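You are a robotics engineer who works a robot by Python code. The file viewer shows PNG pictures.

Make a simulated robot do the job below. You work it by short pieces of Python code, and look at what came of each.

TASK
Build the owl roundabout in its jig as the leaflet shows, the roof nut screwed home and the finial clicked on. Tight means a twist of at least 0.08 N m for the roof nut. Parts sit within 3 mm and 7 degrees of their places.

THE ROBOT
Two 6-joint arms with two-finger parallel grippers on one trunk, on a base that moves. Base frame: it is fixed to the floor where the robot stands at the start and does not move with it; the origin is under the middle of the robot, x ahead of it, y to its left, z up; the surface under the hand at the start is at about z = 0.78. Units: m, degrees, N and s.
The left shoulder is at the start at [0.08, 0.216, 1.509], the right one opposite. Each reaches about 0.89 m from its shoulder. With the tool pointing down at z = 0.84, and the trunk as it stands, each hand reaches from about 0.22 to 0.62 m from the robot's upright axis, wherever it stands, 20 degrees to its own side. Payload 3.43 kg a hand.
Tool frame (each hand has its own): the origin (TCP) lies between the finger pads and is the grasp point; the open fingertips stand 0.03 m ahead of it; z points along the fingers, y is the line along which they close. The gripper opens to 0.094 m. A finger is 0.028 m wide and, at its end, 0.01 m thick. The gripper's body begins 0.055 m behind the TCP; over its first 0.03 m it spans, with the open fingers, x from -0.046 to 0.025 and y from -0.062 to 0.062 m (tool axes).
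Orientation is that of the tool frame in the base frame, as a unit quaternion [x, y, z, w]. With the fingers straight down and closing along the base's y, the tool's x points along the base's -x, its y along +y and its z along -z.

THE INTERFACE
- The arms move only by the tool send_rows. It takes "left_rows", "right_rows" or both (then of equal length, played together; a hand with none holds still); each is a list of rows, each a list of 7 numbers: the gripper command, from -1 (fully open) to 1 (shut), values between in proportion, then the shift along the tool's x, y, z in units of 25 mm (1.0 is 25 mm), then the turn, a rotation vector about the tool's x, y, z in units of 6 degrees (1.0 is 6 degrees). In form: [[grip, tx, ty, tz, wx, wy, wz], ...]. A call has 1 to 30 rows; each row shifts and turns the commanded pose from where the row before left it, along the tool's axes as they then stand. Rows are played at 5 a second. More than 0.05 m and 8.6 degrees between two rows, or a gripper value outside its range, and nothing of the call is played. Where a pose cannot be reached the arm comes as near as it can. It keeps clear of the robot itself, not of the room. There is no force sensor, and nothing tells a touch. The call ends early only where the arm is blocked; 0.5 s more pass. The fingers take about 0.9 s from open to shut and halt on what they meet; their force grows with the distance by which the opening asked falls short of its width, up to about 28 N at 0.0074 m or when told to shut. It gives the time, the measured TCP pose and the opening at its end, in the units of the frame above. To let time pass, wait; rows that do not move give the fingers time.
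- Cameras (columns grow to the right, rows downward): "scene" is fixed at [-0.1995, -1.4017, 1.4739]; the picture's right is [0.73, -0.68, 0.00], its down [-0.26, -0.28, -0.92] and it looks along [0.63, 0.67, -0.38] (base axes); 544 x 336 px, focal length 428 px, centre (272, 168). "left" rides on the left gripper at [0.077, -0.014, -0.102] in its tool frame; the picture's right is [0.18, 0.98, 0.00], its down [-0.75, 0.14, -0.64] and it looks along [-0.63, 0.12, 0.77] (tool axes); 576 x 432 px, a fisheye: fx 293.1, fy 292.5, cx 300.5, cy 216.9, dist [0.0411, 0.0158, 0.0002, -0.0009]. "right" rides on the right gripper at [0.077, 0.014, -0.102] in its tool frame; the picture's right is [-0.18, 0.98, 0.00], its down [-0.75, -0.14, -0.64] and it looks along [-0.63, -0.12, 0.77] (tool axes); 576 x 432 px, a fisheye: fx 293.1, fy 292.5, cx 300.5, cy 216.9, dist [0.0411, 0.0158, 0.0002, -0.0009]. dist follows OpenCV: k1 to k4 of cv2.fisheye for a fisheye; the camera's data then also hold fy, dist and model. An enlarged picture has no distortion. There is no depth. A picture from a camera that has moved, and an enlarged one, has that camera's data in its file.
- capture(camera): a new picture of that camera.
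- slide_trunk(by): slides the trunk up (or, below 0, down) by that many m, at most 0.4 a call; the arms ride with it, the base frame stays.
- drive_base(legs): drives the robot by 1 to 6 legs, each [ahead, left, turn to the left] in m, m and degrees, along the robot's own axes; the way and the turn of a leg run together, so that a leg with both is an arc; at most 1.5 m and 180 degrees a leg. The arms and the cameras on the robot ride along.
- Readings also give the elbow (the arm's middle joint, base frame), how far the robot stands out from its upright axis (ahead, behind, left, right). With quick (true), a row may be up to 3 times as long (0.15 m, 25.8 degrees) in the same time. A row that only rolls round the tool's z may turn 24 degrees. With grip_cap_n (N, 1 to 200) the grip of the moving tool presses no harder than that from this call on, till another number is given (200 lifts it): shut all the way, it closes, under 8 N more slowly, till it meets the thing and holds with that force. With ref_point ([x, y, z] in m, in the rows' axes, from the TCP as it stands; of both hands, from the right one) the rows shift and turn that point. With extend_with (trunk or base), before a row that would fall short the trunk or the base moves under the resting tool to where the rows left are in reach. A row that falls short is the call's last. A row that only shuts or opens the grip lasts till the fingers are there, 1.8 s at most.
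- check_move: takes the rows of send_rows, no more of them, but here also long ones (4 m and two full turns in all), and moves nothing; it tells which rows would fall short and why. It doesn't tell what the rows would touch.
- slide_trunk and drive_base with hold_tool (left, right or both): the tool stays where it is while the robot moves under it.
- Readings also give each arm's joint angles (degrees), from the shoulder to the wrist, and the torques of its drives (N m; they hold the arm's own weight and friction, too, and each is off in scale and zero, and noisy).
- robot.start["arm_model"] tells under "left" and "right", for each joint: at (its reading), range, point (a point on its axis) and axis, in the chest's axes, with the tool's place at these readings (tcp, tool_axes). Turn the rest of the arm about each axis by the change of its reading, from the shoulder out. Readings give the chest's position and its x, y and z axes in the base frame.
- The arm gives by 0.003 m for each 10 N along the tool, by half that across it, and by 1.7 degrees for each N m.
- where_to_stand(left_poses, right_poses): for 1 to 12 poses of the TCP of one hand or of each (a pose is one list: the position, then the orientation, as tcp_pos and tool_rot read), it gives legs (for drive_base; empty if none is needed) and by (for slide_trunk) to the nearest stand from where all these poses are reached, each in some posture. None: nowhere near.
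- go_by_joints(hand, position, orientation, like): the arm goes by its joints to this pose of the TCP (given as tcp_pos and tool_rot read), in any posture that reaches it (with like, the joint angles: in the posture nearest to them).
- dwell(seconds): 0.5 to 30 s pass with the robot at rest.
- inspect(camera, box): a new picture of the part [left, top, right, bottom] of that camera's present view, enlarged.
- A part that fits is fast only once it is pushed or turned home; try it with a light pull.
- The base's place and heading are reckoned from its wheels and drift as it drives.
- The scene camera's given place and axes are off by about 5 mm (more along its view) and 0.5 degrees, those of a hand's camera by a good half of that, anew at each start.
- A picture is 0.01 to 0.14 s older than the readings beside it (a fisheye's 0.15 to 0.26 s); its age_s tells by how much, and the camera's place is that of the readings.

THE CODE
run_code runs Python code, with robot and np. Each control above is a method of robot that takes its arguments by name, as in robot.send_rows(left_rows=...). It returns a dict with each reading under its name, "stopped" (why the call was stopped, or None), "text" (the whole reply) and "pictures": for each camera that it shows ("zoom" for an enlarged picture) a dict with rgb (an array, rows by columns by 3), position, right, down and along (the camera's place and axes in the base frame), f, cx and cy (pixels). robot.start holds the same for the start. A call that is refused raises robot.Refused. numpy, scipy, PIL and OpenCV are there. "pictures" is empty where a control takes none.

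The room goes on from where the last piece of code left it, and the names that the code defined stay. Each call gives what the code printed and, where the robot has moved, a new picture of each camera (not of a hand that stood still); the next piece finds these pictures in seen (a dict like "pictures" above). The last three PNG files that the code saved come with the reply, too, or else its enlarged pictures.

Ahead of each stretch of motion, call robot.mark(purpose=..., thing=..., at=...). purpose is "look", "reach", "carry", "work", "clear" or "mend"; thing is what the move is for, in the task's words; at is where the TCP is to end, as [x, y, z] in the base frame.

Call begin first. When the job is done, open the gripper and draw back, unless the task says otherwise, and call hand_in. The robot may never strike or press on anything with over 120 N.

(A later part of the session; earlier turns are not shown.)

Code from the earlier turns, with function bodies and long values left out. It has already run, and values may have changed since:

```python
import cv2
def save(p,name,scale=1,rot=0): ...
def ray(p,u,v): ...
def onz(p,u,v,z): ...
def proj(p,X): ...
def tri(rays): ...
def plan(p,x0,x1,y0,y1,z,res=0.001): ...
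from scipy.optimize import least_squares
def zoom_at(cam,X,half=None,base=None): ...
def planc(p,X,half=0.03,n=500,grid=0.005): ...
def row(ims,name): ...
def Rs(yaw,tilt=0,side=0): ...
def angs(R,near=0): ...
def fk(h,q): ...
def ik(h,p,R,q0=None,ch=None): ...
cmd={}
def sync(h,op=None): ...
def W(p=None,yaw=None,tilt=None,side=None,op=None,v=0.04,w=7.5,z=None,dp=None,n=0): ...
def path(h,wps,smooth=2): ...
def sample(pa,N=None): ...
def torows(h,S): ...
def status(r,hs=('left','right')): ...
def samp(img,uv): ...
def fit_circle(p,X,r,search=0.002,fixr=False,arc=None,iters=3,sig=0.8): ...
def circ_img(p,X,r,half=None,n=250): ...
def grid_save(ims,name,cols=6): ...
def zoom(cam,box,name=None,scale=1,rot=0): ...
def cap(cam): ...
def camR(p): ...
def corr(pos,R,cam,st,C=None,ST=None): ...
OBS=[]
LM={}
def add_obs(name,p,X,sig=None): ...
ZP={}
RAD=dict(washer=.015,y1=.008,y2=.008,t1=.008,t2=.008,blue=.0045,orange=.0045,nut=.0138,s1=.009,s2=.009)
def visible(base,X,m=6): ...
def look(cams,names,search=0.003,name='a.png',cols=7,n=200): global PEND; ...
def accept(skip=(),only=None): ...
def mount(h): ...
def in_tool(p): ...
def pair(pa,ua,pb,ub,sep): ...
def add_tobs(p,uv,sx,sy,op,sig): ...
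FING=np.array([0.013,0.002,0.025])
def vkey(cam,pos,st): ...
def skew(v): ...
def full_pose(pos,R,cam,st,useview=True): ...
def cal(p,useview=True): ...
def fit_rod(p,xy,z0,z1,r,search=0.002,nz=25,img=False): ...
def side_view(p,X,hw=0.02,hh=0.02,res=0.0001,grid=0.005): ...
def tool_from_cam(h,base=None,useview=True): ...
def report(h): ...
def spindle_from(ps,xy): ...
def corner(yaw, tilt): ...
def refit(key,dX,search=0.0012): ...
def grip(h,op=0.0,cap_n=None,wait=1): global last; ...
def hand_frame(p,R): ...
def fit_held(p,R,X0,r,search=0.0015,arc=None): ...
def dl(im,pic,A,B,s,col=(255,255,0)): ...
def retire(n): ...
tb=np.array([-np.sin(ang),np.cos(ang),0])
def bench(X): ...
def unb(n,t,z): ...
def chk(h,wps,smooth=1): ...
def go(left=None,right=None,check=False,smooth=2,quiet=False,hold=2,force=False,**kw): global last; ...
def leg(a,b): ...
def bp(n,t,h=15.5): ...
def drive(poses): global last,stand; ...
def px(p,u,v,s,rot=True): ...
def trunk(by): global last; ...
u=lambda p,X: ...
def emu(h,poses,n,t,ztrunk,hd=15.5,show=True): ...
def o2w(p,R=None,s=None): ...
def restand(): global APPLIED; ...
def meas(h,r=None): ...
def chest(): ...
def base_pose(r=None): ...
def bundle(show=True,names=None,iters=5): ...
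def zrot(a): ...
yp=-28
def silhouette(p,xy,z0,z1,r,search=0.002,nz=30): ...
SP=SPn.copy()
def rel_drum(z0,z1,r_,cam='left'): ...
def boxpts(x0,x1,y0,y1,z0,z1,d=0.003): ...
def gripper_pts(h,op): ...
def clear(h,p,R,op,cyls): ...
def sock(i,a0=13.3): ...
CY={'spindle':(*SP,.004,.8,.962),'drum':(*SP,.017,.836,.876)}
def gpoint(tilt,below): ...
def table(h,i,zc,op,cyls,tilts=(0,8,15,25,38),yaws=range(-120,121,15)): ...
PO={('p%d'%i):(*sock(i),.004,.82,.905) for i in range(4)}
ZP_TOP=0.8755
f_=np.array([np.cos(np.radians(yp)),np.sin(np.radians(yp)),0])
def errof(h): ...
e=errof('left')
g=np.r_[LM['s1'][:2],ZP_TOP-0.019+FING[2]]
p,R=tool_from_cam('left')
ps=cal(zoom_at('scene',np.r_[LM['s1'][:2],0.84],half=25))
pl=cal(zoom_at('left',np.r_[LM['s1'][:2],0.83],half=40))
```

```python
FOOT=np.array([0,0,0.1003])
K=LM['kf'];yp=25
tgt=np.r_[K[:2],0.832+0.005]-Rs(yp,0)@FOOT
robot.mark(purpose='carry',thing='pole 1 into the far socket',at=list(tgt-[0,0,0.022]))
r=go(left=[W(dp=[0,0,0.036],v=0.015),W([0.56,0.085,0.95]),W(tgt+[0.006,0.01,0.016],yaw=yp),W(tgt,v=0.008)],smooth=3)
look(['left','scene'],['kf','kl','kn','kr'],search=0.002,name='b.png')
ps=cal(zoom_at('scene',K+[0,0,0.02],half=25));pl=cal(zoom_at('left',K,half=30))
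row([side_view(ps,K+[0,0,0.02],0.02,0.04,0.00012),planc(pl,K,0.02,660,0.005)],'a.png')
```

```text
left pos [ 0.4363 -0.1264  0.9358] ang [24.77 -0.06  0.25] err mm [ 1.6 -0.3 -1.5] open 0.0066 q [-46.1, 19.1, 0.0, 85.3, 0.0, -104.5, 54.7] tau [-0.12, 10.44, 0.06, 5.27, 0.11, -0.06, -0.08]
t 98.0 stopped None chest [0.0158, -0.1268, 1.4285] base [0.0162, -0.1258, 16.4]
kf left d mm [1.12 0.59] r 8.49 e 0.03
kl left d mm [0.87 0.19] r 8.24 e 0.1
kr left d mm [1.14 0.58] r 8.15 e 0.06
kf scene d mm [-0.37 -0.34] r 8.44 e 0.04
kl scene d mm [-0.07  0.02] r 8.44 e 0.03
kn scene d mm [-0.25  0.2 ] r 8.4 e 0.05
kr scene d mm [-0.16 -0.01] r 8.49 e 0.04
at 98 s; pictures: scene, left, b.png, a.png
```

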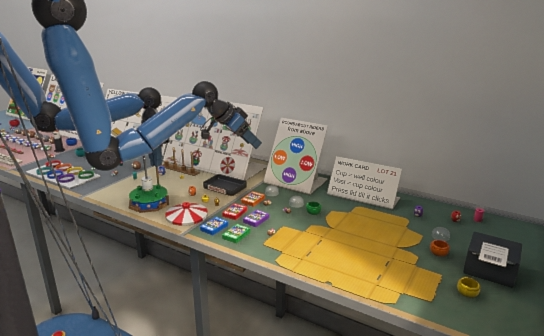

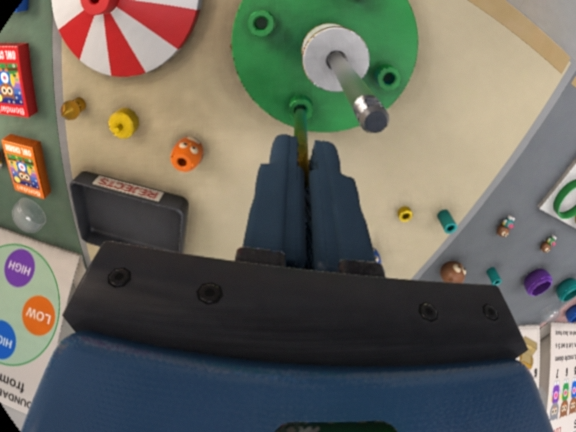

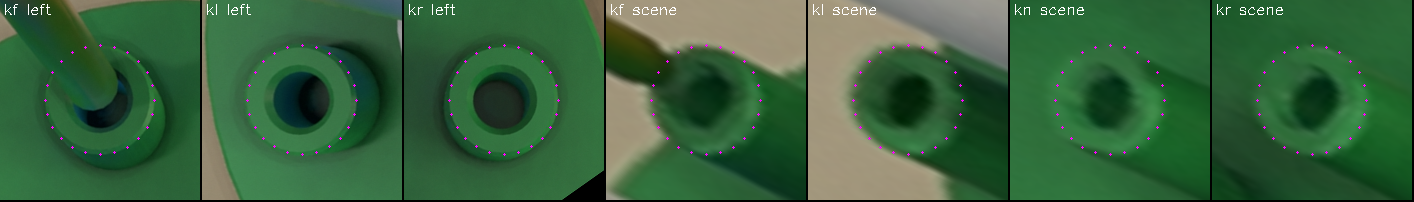

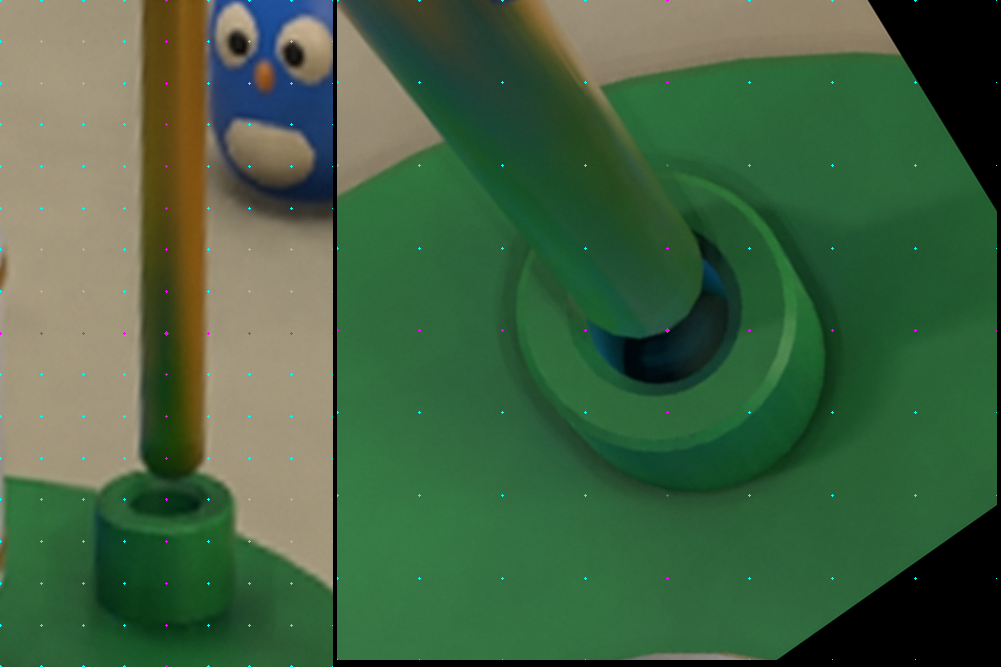

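```python
def pole_align(kn,h='left',zlo=0.842,zhi=0.875):
    K=LM[kn];A=[];b=[];ims=[]
    for c in (h,'scene'):
        p=cal(zoom_at(c,K+[0,0,0.012],half=25 if c=='scene' else 40))
        X,rr,e=fit_circle(p,K,RAD[kn],0.002,fixr=True,iters=2);X,rr,e=fit_circle(p,X,RAD[kn],0.0007,iters=2)
        f=fit_rod(p,X,zlo,zhi,0.0039,search=0.004)
        o=f['o']-f['k']*(1+2*(zlo-0.834)/(zhi-zlo))
        print(c,'lateral at foot %.2f lean %.2f r %.1f | socket r %.2f e %.2f'%(o*1000,f['k']*1000,f['r']*1000,rr*1000,e))
        A.append(f['l'][:2]);b.append(o);ims.append(side_view(p,X+[0,0,0.015],0.015,0.035,0.00011))
    row(ims,'a.png');d=np.linalg.solve(A,b);print('offset mm',d*1000,'cond',np.linalg.cond(A).round(1));return d
for n in ['kf','kl','kn','kr']: retire(n)
d=pole_align('kf')
```

```text
left lateral at foot -0.36 lean -0.10 r 3.9 | socket r 8.49 e 0.02
scene lateral at foot -1.04 lean 0.00 r 3.8 | socket r 8.47 e 0.06
offset mm [1.4835 0.6536] cond 4.2
at 98 s; pictures: a.png
```

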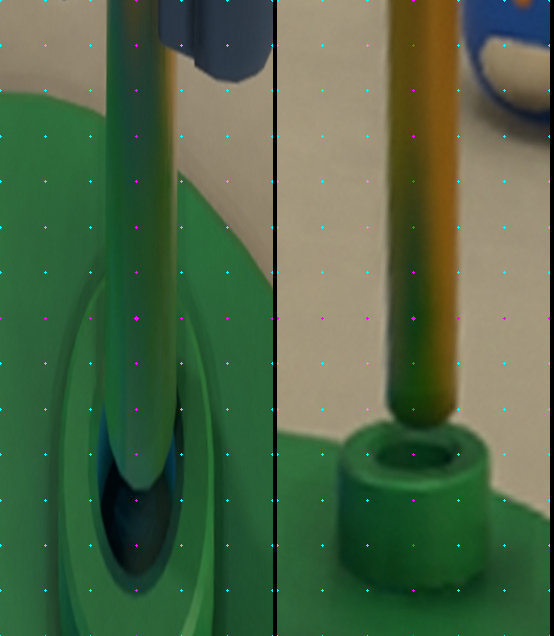

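```python
r=go(left=[W(dp=[-0.0011,-0.0003,-0.002],v=0.003),W(dp=[0,0,-0.011],v=0.004)])
def jigview(name='a.png',zc=0.86):
    ps=cal(zoom_at('scene',np.r_[SP,zc],half=36))
    save(side_view(ps,np.r_[SP,zc],0.08,0.075,0.00016),name);return ps
ps=jigview()
look(['scene'],['kf','kl','kn','kr'],search=0.002,name='b.png');report('left')
```

```text
left pos [ 0.4341 -0.1281  0.9259] ang [24.66 -0.06  0.25] err mm [ 0.5 -1.7  1.6] open 0.0066 q [-46.2, 18.7, 0.0, 83.9, 0.0, -102.7, 54.8] tau [-0.18, 10.32, 0.11, 5.35, 0.06, -0.05, -0.05]
t 99.5 stopped None chest [0.0158, -0.1268, 1.4285] base [0.0162, -0.1258, 16.4]
kf scene d mm [-0.84 -0.47] r 8.44 e 0.05
kl scene d mm [-0.33  0.12] r 8.44 e 0.02
kn scene d mm [-0.91  0.74] r 8.44 e 0.05
kr scene d mm [-1.1  0. ] r 8.47 e 0.04
left cam-derived tcp [ 0.4346 -0.1275  0.9252] [24.82 -0.12 -0.03] minus cmd [ 1.1 -1.1  0.9] | with view [ 1.1 -1.1  0.9] [24.82 -0.12 -0.03]
at 100 s; pictures: scene, left, a.png, b.png
```

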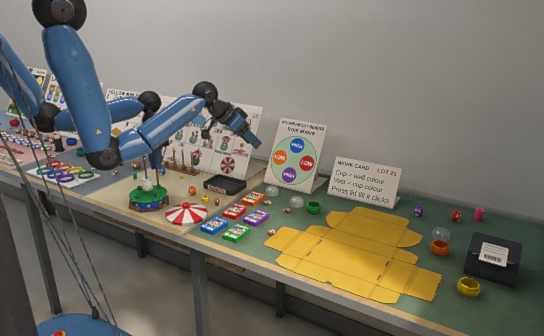

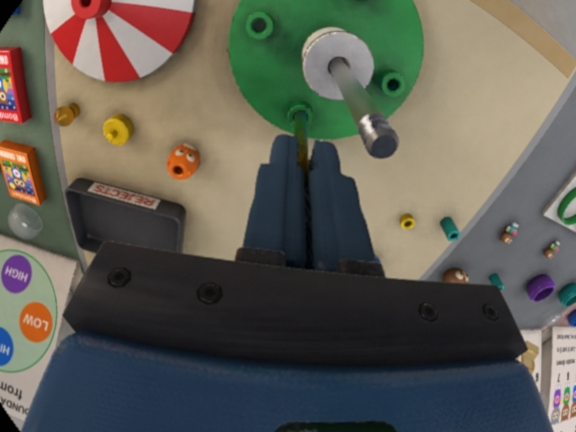

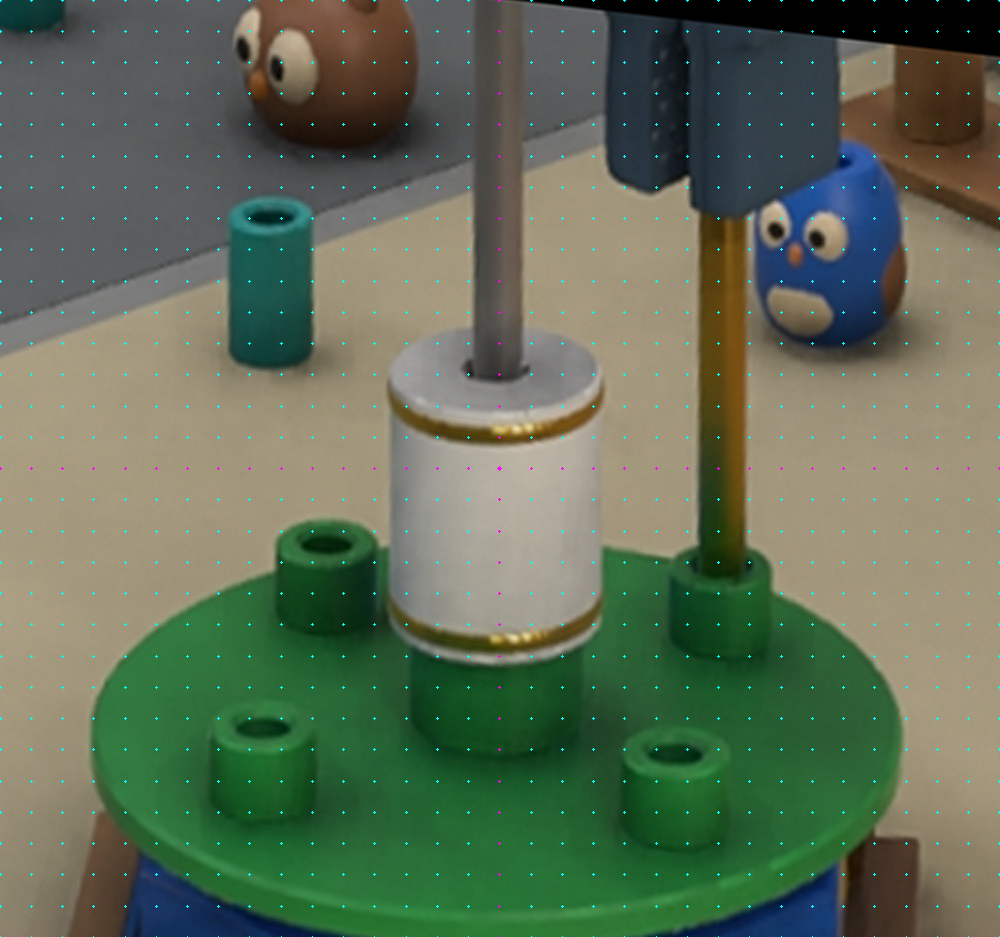

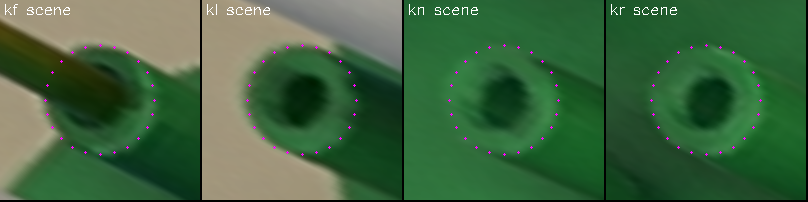

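```python
robot.mark(purpose='work',thing='pole 1 pressed into its socket',at=list(cmd['left'][:3]-[0,0,0.011]))
r=go(left=[W(dp=[0,0.0003,-0.0105],v=0.003)])
ps=jigview()
look(['scene'],['kf','kl','kn','kr'],search=0.003,name='b.png');report('left')
```

```text
left pos [ 0.4341 -0.1265  0.9189] ang [24.66 -0.09  0.14] err mm [ 0.5 -0.4  5.1] open 0.0066 q [-46.1, 18.6, 0.0, 82.7, 0.1, -101.5, 54.6] tau [0.04, 7.79, 0.01, 3.12, -0.04, 0.42, -0.05]
t 101.0 stopped None chest [0.0135, -0.1269, 1.4293] base [0.0162, -0.1257, 16.4]
kf scene d mm [-0.71 -0.31] r 8.31 e 0.06
kl scene d mm [-0.48  0.98] r 8.37 e 0.03
kn scene d mm [-0.3   0.04] r 8.45 e 0.04
kr scene d mm [0.77 0.92] r 8.37 e 0.04
left cam-derived tcp [ 0.4345 -0.1269  0.9182] [24.79 -0.05  0.05] minus cmd [ 0.9 -0.7  4.4] | with view [ 0.9 -0.7  4.4] [24.79 -0.05  0.05]
at 101 s; pictures: scene, left, a.png, b.png
```

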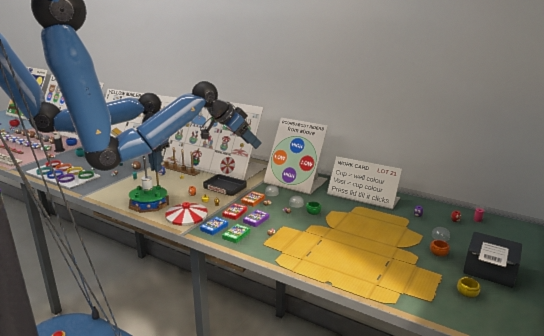

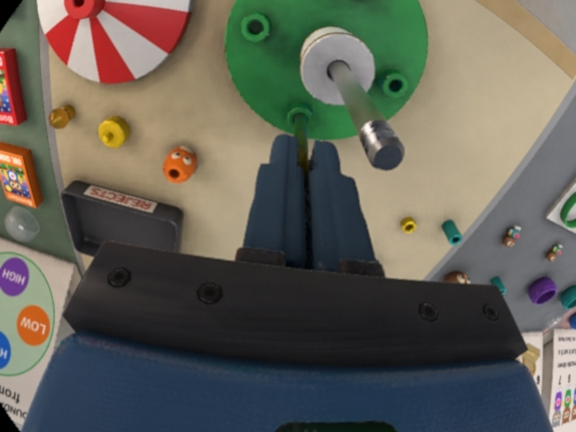

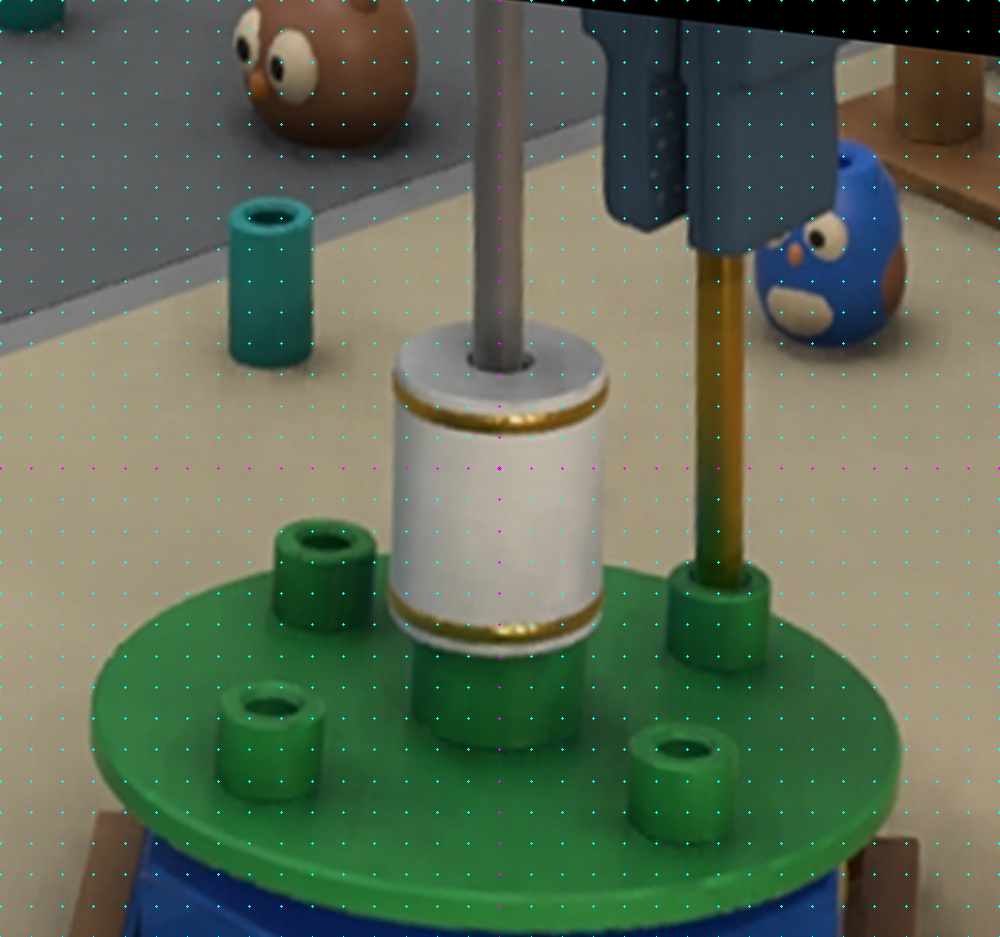

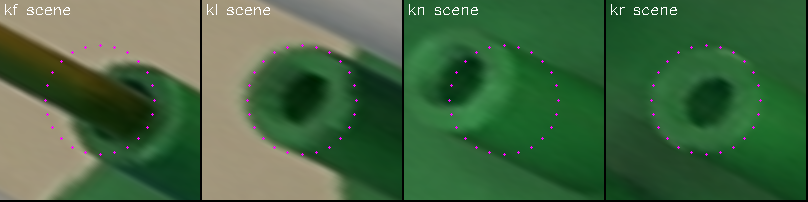

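```python
robot.mark(purpose='work',thing='pole 1, light pull to check the fit',at=list(cmd['left'][:3]+[0,0,0.0085]))
r=go(left=[W(dp=[0,0,0.0085],v=0.003)])
ps=jigview()
look(['scene'],['kf','kl','kn','kr'],search=0.003,name='b.png');report('left')
```

```text
left pos [ 0.4339 -0.1268  0.9233] ang [24.66  0.02  0.11] err mm [ 0.3 -0.7  1. ] open 0.0066 q [-46.2, 18.4, 0.0, 83.8, 0.0, -102.3, 54.7] tau [-0.37, 10.06, 0.13, 4.93, 0.03, -0.01, -0.05]
t 102.3 stopped None chest [0.0148, -0.1266, 1.4295] base [0.0162, -0.1258, 16.4]
kf scene d mm [-1.23 -0.09] r 8.41 e 0.06
kl scene d mm [-1.25  0.08] r 8.38 e 0.03
kn scene d mm [-1.53  0.29] r 8.37 e 0.07
kr scene d mm [-0.61 -0.12] r 8.47 e 0.04
left cam-derived tcp [ 0.4341 -0.1279  0.9228] [24.77 -0.03  0.03] minus cmd [ 0.5 -1.8  0.5] | with view [ 0.5 -1.8  0.5] [24.77 -0.03  0.03]
at 102 s; pictures: scene, left, a.png, b.png
```

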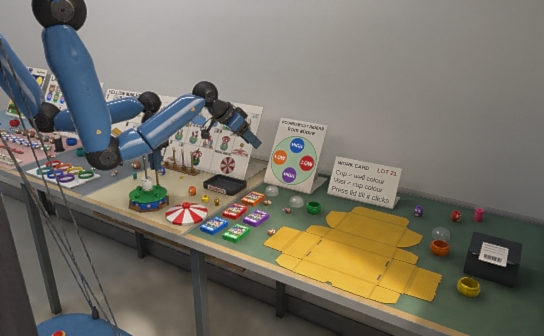

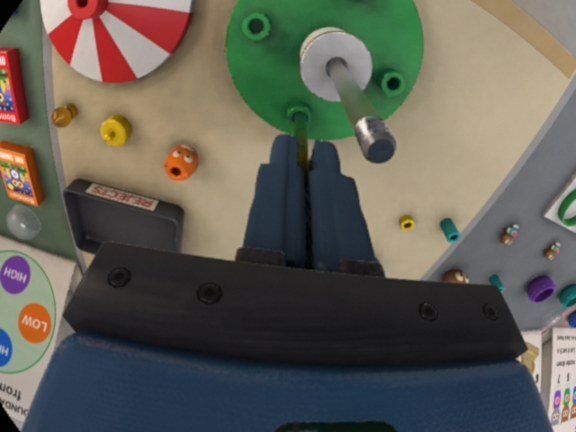

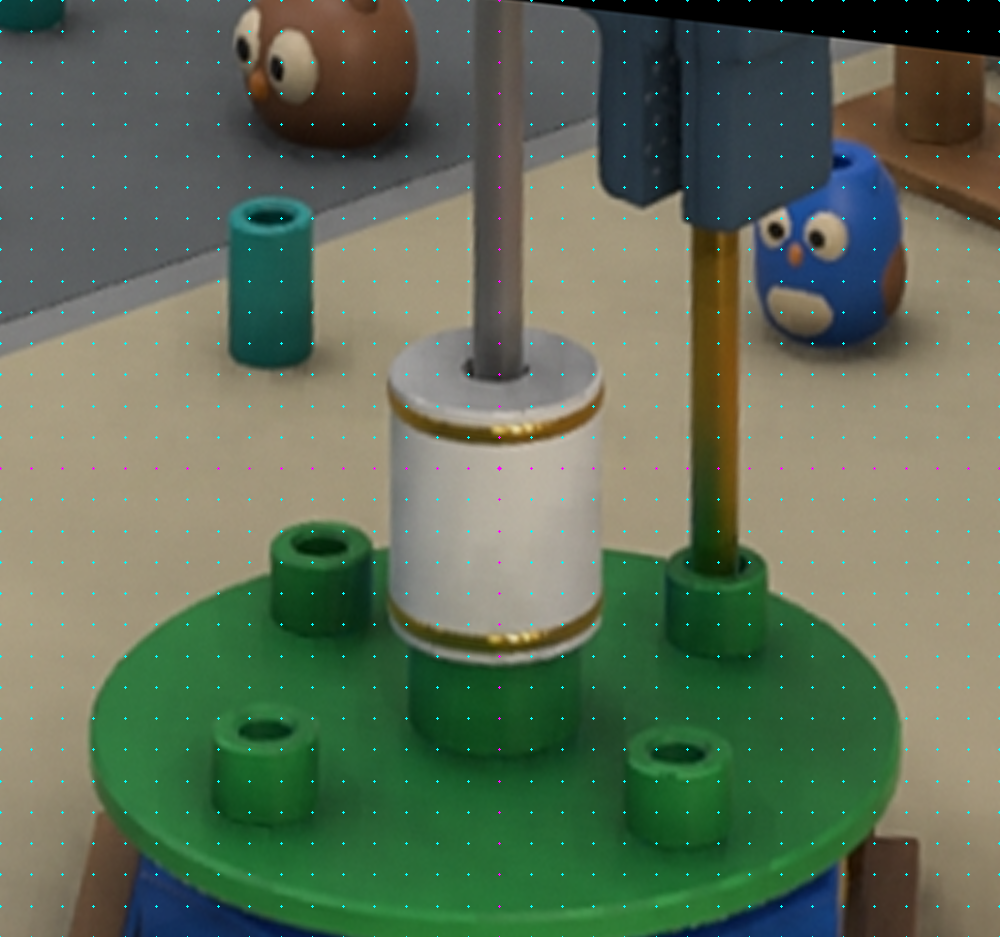

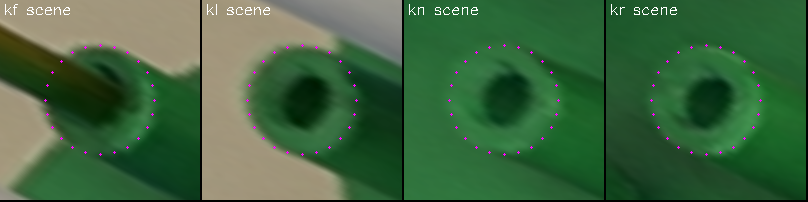

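```python
ims=[]
for n in ('kr','kl'):
    p=cal(zoom_at('left',LM[n],half=22))
    X,rr,e=fit_circle(p,LM[n]+[0,0,0.0005],0.0052,0.002,fixr=True,iters=2);X,rr,e=fit_circle(p,X,0.0052,0.0005);print(n,X,rr,e,p['position'])
    Xb,rb,e=fit_circle(p,X-[0,0,0.001],0.0042,0.0004);print(' bore',Xb,rb,e)
    im=planc(p,X,0.011,600,0.002)
    for dz,col in ((0.012,(255,255,0)),(0.018,(255,0,0))):
        for a in np.radians(np.arange(0,360,10)):
            Q=X+[0.0042*np.cos(a),0.0042*np.sin(a),-dz];d=Q-p['position'];Q=p['position']+d*(X[2]-p['position'][2])/d[2]
            cv2.circle(im,(int(300-(Q[1]-X[1])/0.022*600),int(300-(Q[0]-X[0])/0.022*600)),1,col,-1)
    ims.append(np.clip(255*(im/255.)**0.6,0,255).astype(np.uint8))
row(ims,'a.png')
```

```text
kr [ 0.3989 -0.1812  0.8325] 0.005380113019530068 0.09250721139016653 [ 0.3772 -0.1691  1.0176]
 bore [ 0.3989 -0.1817  0.8315] 0.004383258364814654 0.10890159150840627
kl [ 0.3792 -0.0908  0.8321] 0.005340689479673377 0.15689576946251438 [ 0.3772 -0.1691  1.0176]
 bore [ 0.3793 -0.0909  0.8311] 0.004226062347189681 0.19969729717640858
at 102 s; pictures: a.png
```

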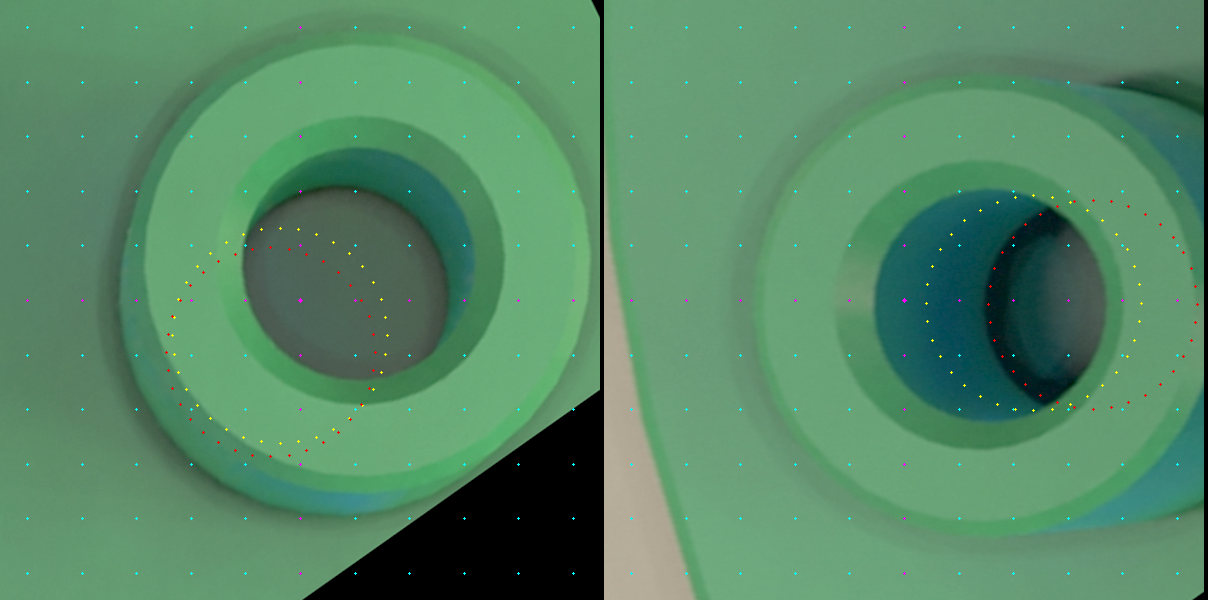

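```python
robot.mark(purpose='work',thing='pole 1 pressed home',at=list(cmd['left'][:3]-[0,0,0.005]))
r=go(left=[W(dp=[0.0003,0.0005,-0.0165],v=0.005)],hold=1)
ps=jigview('b.png')
robot.mark(purpose='work',thing='pole 1, light pull to check the fit',at=list(cmd['left'][:3]+[0,0,0.0175]))
r=go(left=[W(dp=[0,0,0.0175],v=0.005)])
ps=jigview()
```

```text
left pos [ 0.4347 -0.1265  0.9154] ang [24.91  0.45 -0.1 ] err mm [ 0.8 -0.9  9.6] open 0.0068 q [-46.3, 18.6, 0.0, 82.2, -0.2, -100.5, 54.8] tau [-0.95, 3.18, 0.06, -0.29, 0.7, 0.19, -0.09]
t 103.6 stopped None chest [0.0136, -0.1269, 1.4294] base [0.0162, -0.1257, 16.4]
left pos [ 0.434  -0.1265  0.9235] ang [24.77  0.11 -0.02] err mm [ 0.1 -0.9  0.2] open 0.0066 q [-46.2, 18.4, 0.0, 84.1, -0.1, -102.4, 54.8] tau [-0.56, 10.03, 0.14, 4.7, 0.23, -0.26, -0.06]
t 105.1 stopped None chest [0.0151, -0.1274, 1.4291] base [0.0162, -0.1258, 16.4]
at 105 s; pictures: scene, b.png, a.png
```

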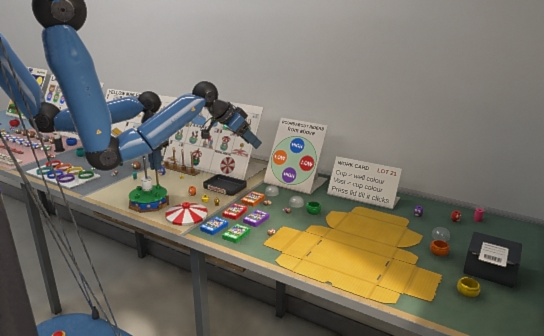

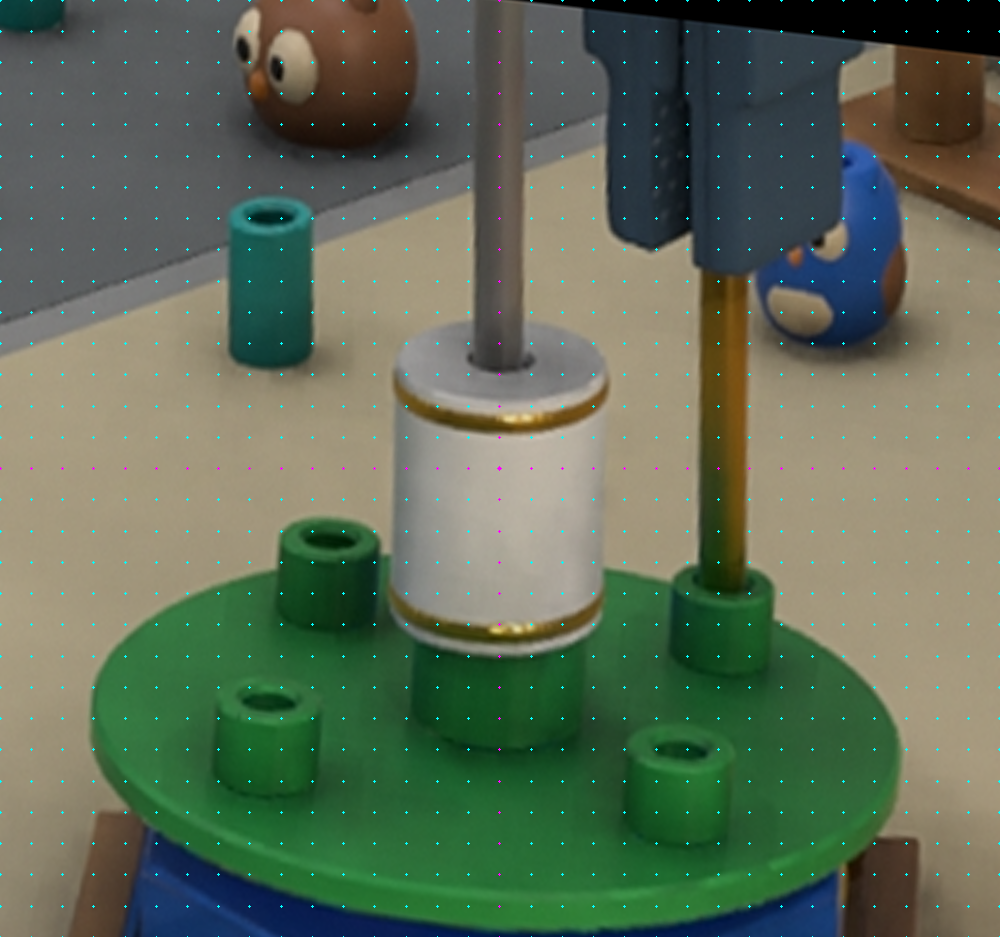

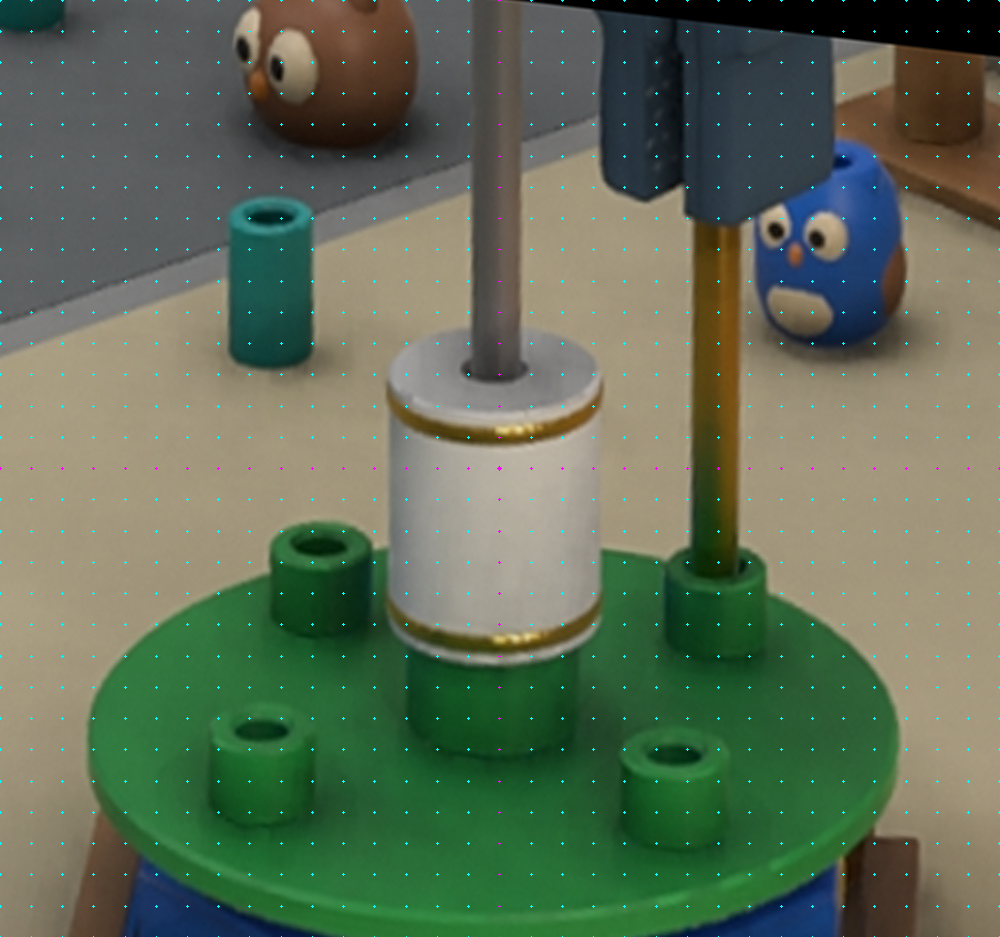

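```python
r=go(left=[W(dp=[0,0,-0.0028],v=0.003)],hold=0,quiet=True)
robot.mark(purpose='clear',thing='pole 1',at=list(cmd['left'][:3]+[0,0,0.04]))
grip('left',0.024,wait=0)
def pole_grasp(s,yaw,tilt): return np.r_[LM[s][:2],ZP_TOP-0.020]-Rs(yaw,tilt)@gpoint(tilt,0)
g=pole_grasp('s2',-5,15)
robot.mark(purpose='reach',thing='pole 2',at=list(g))
r=go(left=[W(dp=[0.003,0,0.035],v=0.02),W([0.54,0.0,0.96],yaw=5,tilt=10),W(g+[-0.01,0,0.045],yaw=-5,tilt=15),W(g+[-0.003,0,0.03],v=0.015)],smooth=3)
ps=jigview(zc=0.875)
look(['left'],['s1','s2','s3','s4','y1','t2','blue'],search=0.003,name='b.png')
```

```text
left opening 0.0236 t 106.8 None
left pos [0.614  0.0747 0.9183] ang [-4.8  15.19  0.05] err mm [ 0.3 -0.7  1.7] open 0.0236 q [-19.3, 30.1, 0.0, 63.4, 0.3, -78.3, -1.6] tau [-0.71, 12.19, 0.07, 5.39, -0.03, 0.43, 0.0]
t 109.8 stopped None chest [0.0149, -0.1273, 1.4292] base [0.0162, -0.1258, 16.4]
s1 left d mm [-1.09 -1.13] r 8.94 e 0.03
s2 left d mm [-1.04 -0.94] r 8.97 e 0.03
s3 left d mm [-1.07 -0.83] r 8.97 e 0.04
s4 left d mm [-1.1  -0.65] r 8.98 e 0.03
y1 left d mm [-0.95 -0.67] r 7.94 e 0.02
at 110 s; pictures: scene, left, a.png, b.png
```

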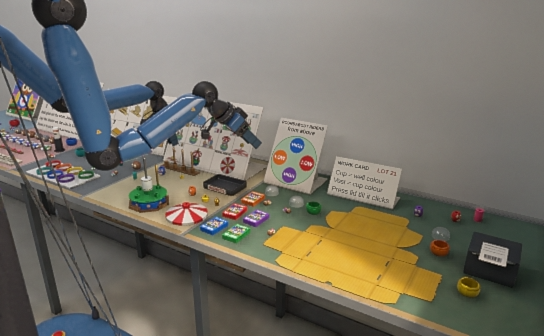

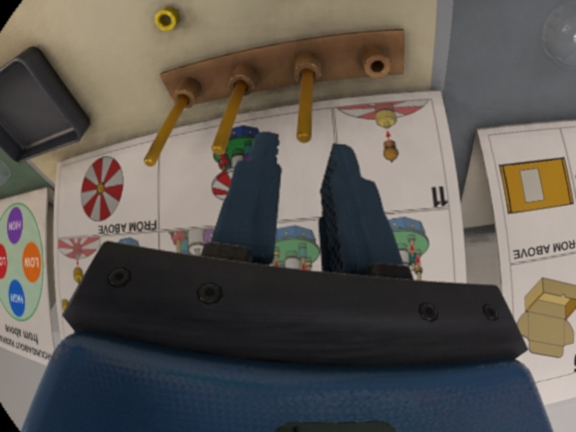

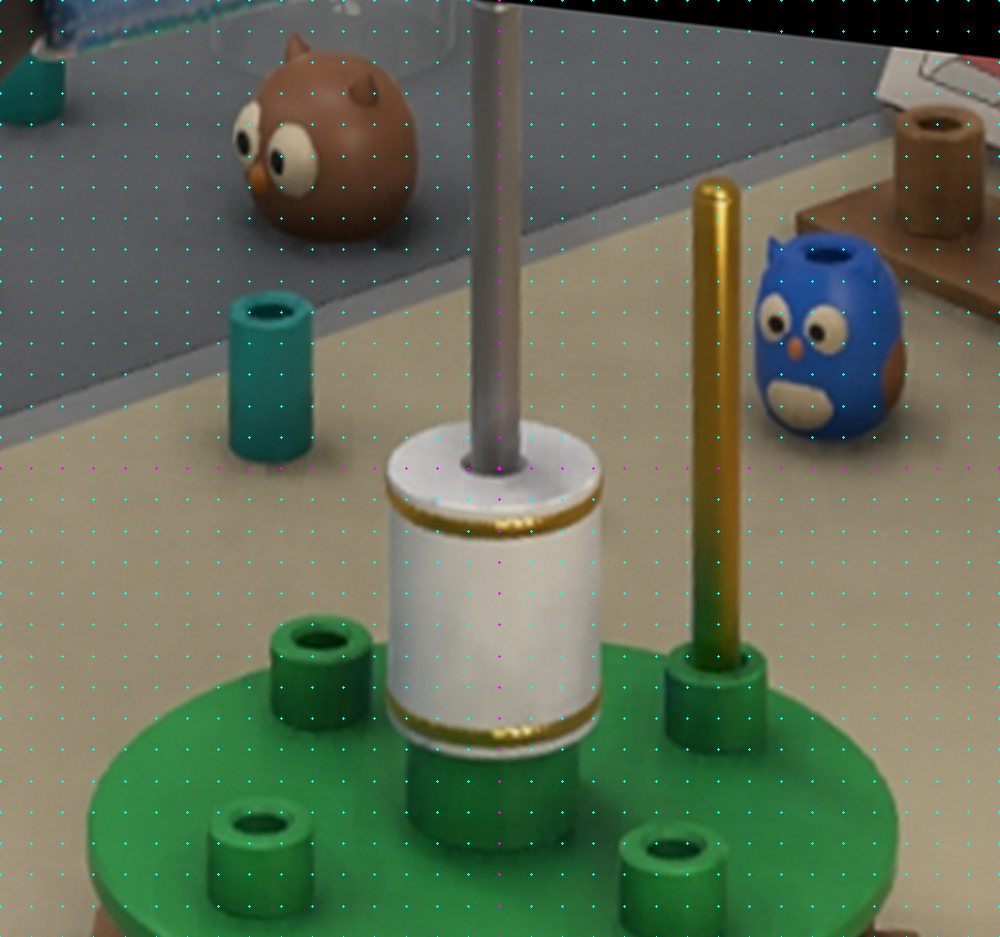

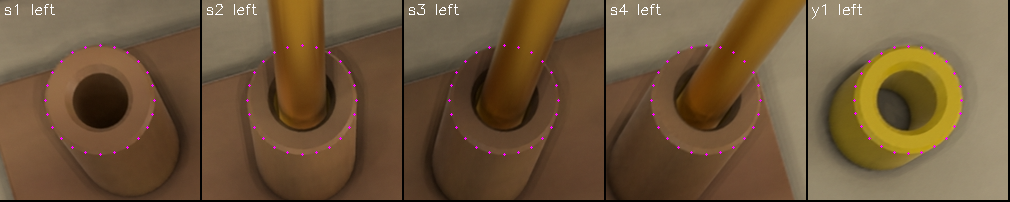

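```python
def remeasure_sockets():
    """the platform may have turned: refit its sockets in the scene view as a rigid cross"""
    global SP,A0
    P={}
    for i,n in enumerate(['kf','kl','kn','kr']):
        p=cal(zoom_at('scene',LM[n],half=25))
        X,rr,e=fit_circle(p,np.r_[LM[n][:2],0.8316],0.0084,0.003,fixr=True,iters=2);X,rr,e=fit_circle(p,X,0.0084,0.0007,iters=2)
        if e<0.1: P[i]=X[:2]
    f=lambda x:np.concatenate([(x[:2]+0.046*np.array([np.cos(np.radians(x[2]+90*i)),np.sin(np.radians(x[2]+90*i))])-P[i])*1000 for i in P])
    so=least_squares(f,np.r_[SP,13.0],loss='soft_l1',f_scale=0.3,x_scale=[1e-3,1e-3,1]);x=so.x;A0=x[2]
    for i,n in enumerate(['kf','kl','kn','kr']): LM[n]=np.r_[x[:2]+0.046*np.array([np.cos(np.radians(x[2]+90*i)),np.sin(np.radians(x[2]+90*i))]),0.8316]
    print('platform centre',x[:2],'angle',round(x[2],2),'res',np.abs(so.fun).max().round(2),list(P));return x
def pick_pole(s,yaw,tilt):
    global FOOT
    accept();bundle(show=False);e=errof('left');print('err',e*1000)
    g=pole_grasp(s,yaw,tilt)
    go(left=[W(g-0.6*e,v=0.014)],hold=0,quiet=True);grip('left',0.0,20)
    look(['left'],[n for n in ['s1','s2','s3','s4','y1'] if n!=s],search=0.003,name='b.png');accept();bundle(show=False)
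    p,R=tool_from_cam('left');FOOT=R.T@(np.r_[LM[s][:2],0.7850]-p);print('foot in tool',FOOT);FOOT[1]=0
pick_pole('s2',-5,15)
remeasure_sockets()
K=LM['kr'];yp=20
tgt=np.r_[K[:2],0.832+0.005]-Rs(yp,15)@FOOT
robot.mark(purpose='carry',thing='pole 2 into the right socket',at=list(tgt-[0,0,0.017]))
r=go(left=[W(dp=[0,0,0.036],v=0.015),W([0.565,0.04,0.95]),W([0.46,-0.19,0.955],yaw=yp-3),W(tgt+[0.006,-0.001,0.014],yaw=yp,v=0.03),W(tgt,v=0.008)],smooth=3)
d=pole_align('kr')
```

```text
err [ 0.5333 -0.6503  1.2482]
left opening 0.0065 t 112.6 None
s1 left d mm [-0.65  0.89] r 8.97 e 0.03
s3 left d mm [-0.5   0.95] r 8.98 e 0.03
s4 left d mm [-0.55  1.03] r 8.94 e 0.04
y1 left d mm [-0.5   0.81] r 7.96 e 0.02
foot in tool [ 0.0235 -0.0001  0.0981]
platform centre [ 0.3883 -0.1365] angle 12.58 res 0.21 [0, 1, 2, 3]
Traceback (most recent call last):
  File "code83", line 26, in <module>
    r=go(left=[W(dp=[0,0,0.036],v=0.015),W([0.565,0.04,0.95]),W([0.46,-0.19,0.955],yaw=yp-3),W(tgt+[0.006,-0.001,0.014],yaw=yp,v=0.03),W(tgt,v=0.008)],smooth=3)
  File "code51", line 16, in go
    if 'every row is in reach' not in t and not force: raise RuntimeError('NOT RUN: '+t)
                                                       ^^^^^^^^^^^^^^^^^^^^^^^^^^^^^^^^^
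RuntimeError: NOT RUN: left hand would fall short: row 13, 14, 15, 16 (row 13: the arm would meet the robot's body; short by 0.009 m and 1.0 degrees; no clear posture reaches the last pose from here; it does with the base -0.1 m ahead and 0.0 to the left; it does with the tool turned by [-14.0, -5.0, -4.0] degrees about the base axes; with extend_with the robot looks for a place from which the rows are in reach)
at 113 s; pictures: scene, left, b.png
```

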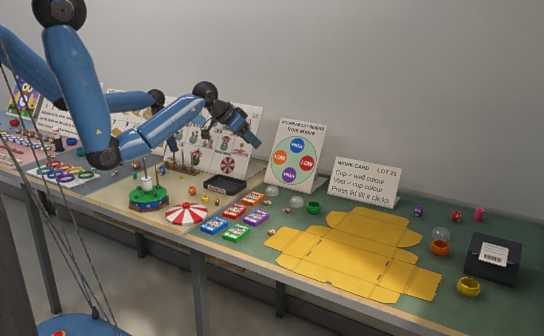

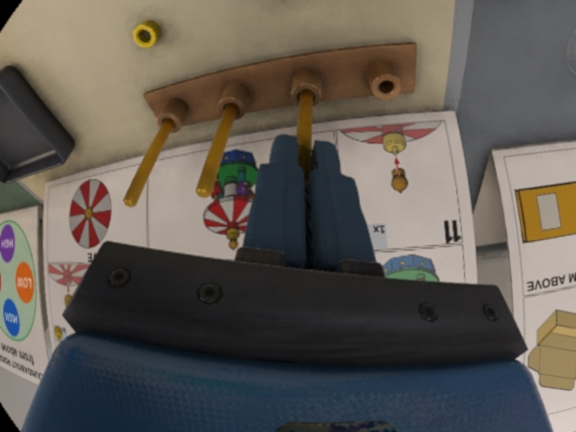

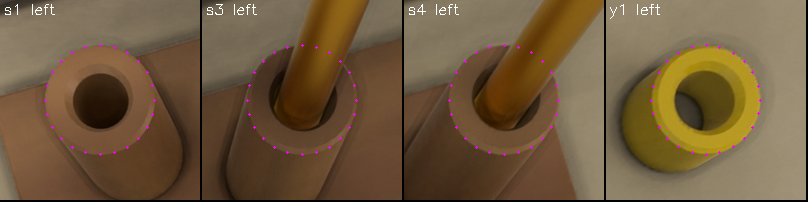

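```python
def feas(h,poses):
    S=[np.r_[p,y,tl,0,cmd[h][6]] for p,y,tl in poses]
    t=robot.check_move(**{h+'_rows':torows(h,S)})['text']
    return 'ok' if 'every row' in t else ('body' if 'body' in t else ('joint' if 'joint' in t else 'far'))
for i,n in ((1,'kl'),(2,'kn'),(3,'kr')):
    for tl in (0,8,15):
        print(n,tl,[(y,feas('left',[(np.r_[LM[n][:2],z]-Rs(y,tl)@np.array([0.1*np.tan(np.radians(tl))*0.9,0,0.1]),y,tl) for z in (0.86,0.82)])) for y in (-75,-45,-15,0,15)])
```

```text
kl 0 [(-75, 'ok'), (-45, 'ok'), (-15, 'ok'), (0, 'ok'), (15, 'ok')]
kl 8 [(-75, 'ok'), (-45, 'ok'), (-15, 'ok'), (0, 'ok'), (15, 'ok')]
kl 15 [(-75, 'ok'), (-45, 'ok'), (-15, 'ok'), (0, 'ok'), (15, 'ok')]
kn 0 [(-75, 'ok'), (-45, 'ok'), (-15, 'ok'), (0, 'ok'), (15, 'ok')]
kn 8 [(-75, 'ok'), (-45, 'ok'), (-15, 'ok'), (0, 'body'), (15, 'body')]
kn 15 [(-75, 'ok'), (-45, 'ok'), (-15, 'body'), (0, 'body'), (15, 'body')]
kr 0 [(-75, 'ok'), (-45, 'ok'), (-15, 'ok'), (0, 'ok'), (15, 'ok')]
kr 8 [(-75, 'ok'), (-45, 'ok'), (-15, 'ok'), (0, 'ok'), (15, 'body')]
kr 15 [(-75, 'ok'), (-45, 'ok'), (-15, 'body'), (0, 'body'), (15, 'body')]
at 113 s; pictures: scene
```

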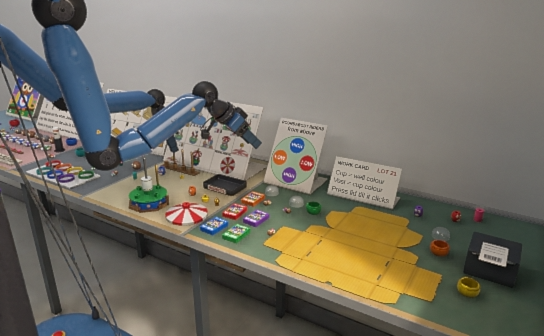

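```python
SP=np.array([0.3886,-0.1365]);CY={'spindle':(*SP,.004,.8,.962),'drum':(*SP,.017,.836,.876)}
def sock(i): return LM[['kf','kl','kn','kr'][i]][:2]
PO={('p%d'%i):(*sock(i),.004,.82,.911) for i in range(4)}
for y in (-75,-60,-45,-40,-30):
    R=Rs(y,15);p=np.r_[sock(3),0.819]-R@FOOT
    print(y,clear('left',p,R,0.024,{**CY,'p0':PO['p0']}),feas('left',[(p+[0,0,.03],y,15),(p,y,15)]))
K=LM['kr'];yp=-40
tgt=np.r_[K[:2],0.832+0.005]-Rs(yp,15)@FOOT
R=Rs(yp,15);assert clear('left',tgt-[0,0,0.018],R,0.024,{**CY,'p0':PO['p0']})[0]>0.004
robot.mark(purpose='carry',thing='pole 2 into the right socket',at=list(tgt-[0,0,0.017]))
r=go(left=[W(dp=[0,0,0.036],v=0.015),W([0.565,0.04,0.955],yaw=-12),W([0.47,-0.185,0.96],yaw=yp+3),W(tgt+[0.008,-0.003,0.016],yaw=yp,v=0.03),W(tgt,v=0.008)],smooth=3)
d=pole_align('kr')
```

```text
-75 (np.float64(0.004638580182041641), 'spindle') ok
-60 (np.float64(0.0045449746008388026), 'spindle') ok
-45 (np.float64(0.004544974600838914), 'spindle') ok
-40 (np.float64(0.002444142341355029), 'spindle') ok
-30 (np.float64(0.0011206926897528325), 'spindle') ok
Traceback (most recent call last):
  File "code85", line 10, in <module>
    R=Rs(yp,15);assert clear('left',tgt-[0,0,0.018],R,0.024,{**CY,'p0':PO['p0']})[0]>0.004
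                       ^^^^^^^^^^^^^^^^^^^^^^^^^^^^^^^^^^^^^^^^^^^^^^^^^^^^^^^^^^^^^^^^^^^
AssertionError
at 113 s; pictures: scene
```

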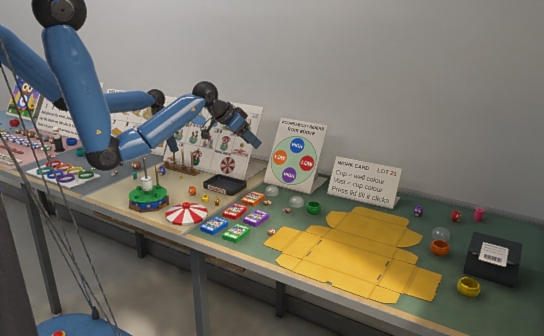

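```python
yp=-50
tgt=np.r_[K[:2],0.832+0.005]-Rs(yp,15)@FOOT
robot.mark(purpose='carry',thing='pole 2 into the right socket',at=list(tgt-[0,0,0.017]))
r=go(left=[W(dp=[0,0,0.036],v=0.015),W([0.565,0.04,0.955],yaw=-15),W([0.47,-0.18,0.962],yaw=yp+5),W(tgt+[0.008,-0.003,0.018],yaw=yp,v=0.03),W(tgt,v=0.008)],smooth=3)
d=pole_align('kr')
```

```text
left pos [ 0.3965 -0.181   0.939 ] ang [-49.75  15.24   0.21] err mm [-0.1 -1.6  1.1] open 0.0064 q [-52.9, 10.1, 0.0, 97.0, 3.3, -92.3, -12.6] tau [-0.13, 8.79, 0.06, 5.43, 0.1, 0.28, -0.04]
t 116.5 stopped None chest [0.015, -0.1275, 1.4292] base [0.0162, -0.1258, 16.4]
left lateral at foot -0.69 lean -0.10 r 4.0 | socket r 8.45 e 0.05
scene lateral at foot -0.40 lean 0.10 r 4.0 | socket r 8.43 e 0.06
offset mm [-0.004  -0.9085] cond 1.3
at 117 s; pictures: scene, left, a.png
```

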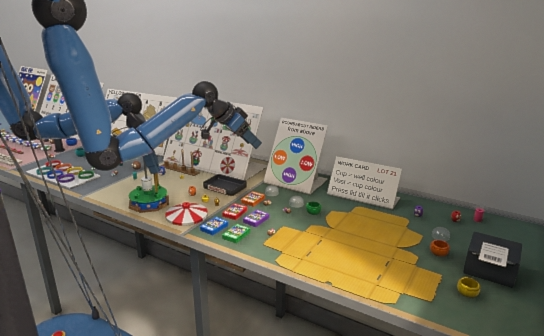

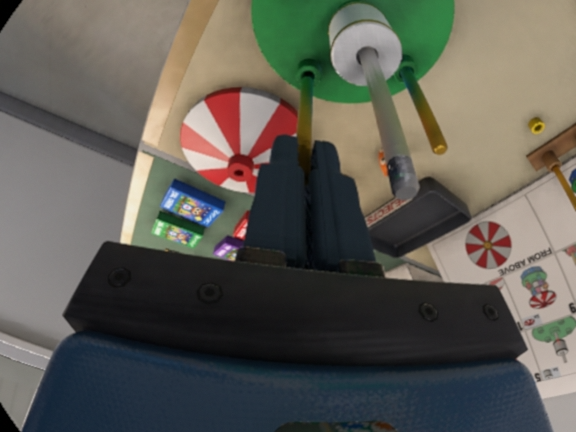

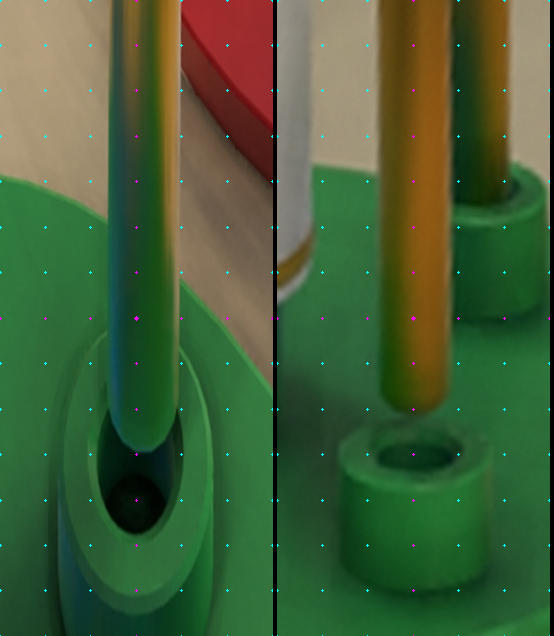

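```python
r=go(left=[W(dp=[0,0.0007,-0.003],v=0.003),W(dp=[0,0,-0.0145],v=0.004)])
ps=jigview(zc=0.875)
```

```text
left pos [ 0.3954 -0.1787  0.9206] ang [-49.75  15.24   0.21] err mm [-1.2 -0.   0.2] open 0.0064 q [-52.7, 9.4, 0.0, 94.8, 3.3, -89.3, -12.9] tau [-0.03, 8.71, 0.17, 5.09, 0.01, 0.19, -0.09]
t 118.2 stopped None chest [0.0148, -0.1276, 1.4292] base [0.0162, -0.1258, 16.4]
at 118 s; pictures: scene, left, a.png
```

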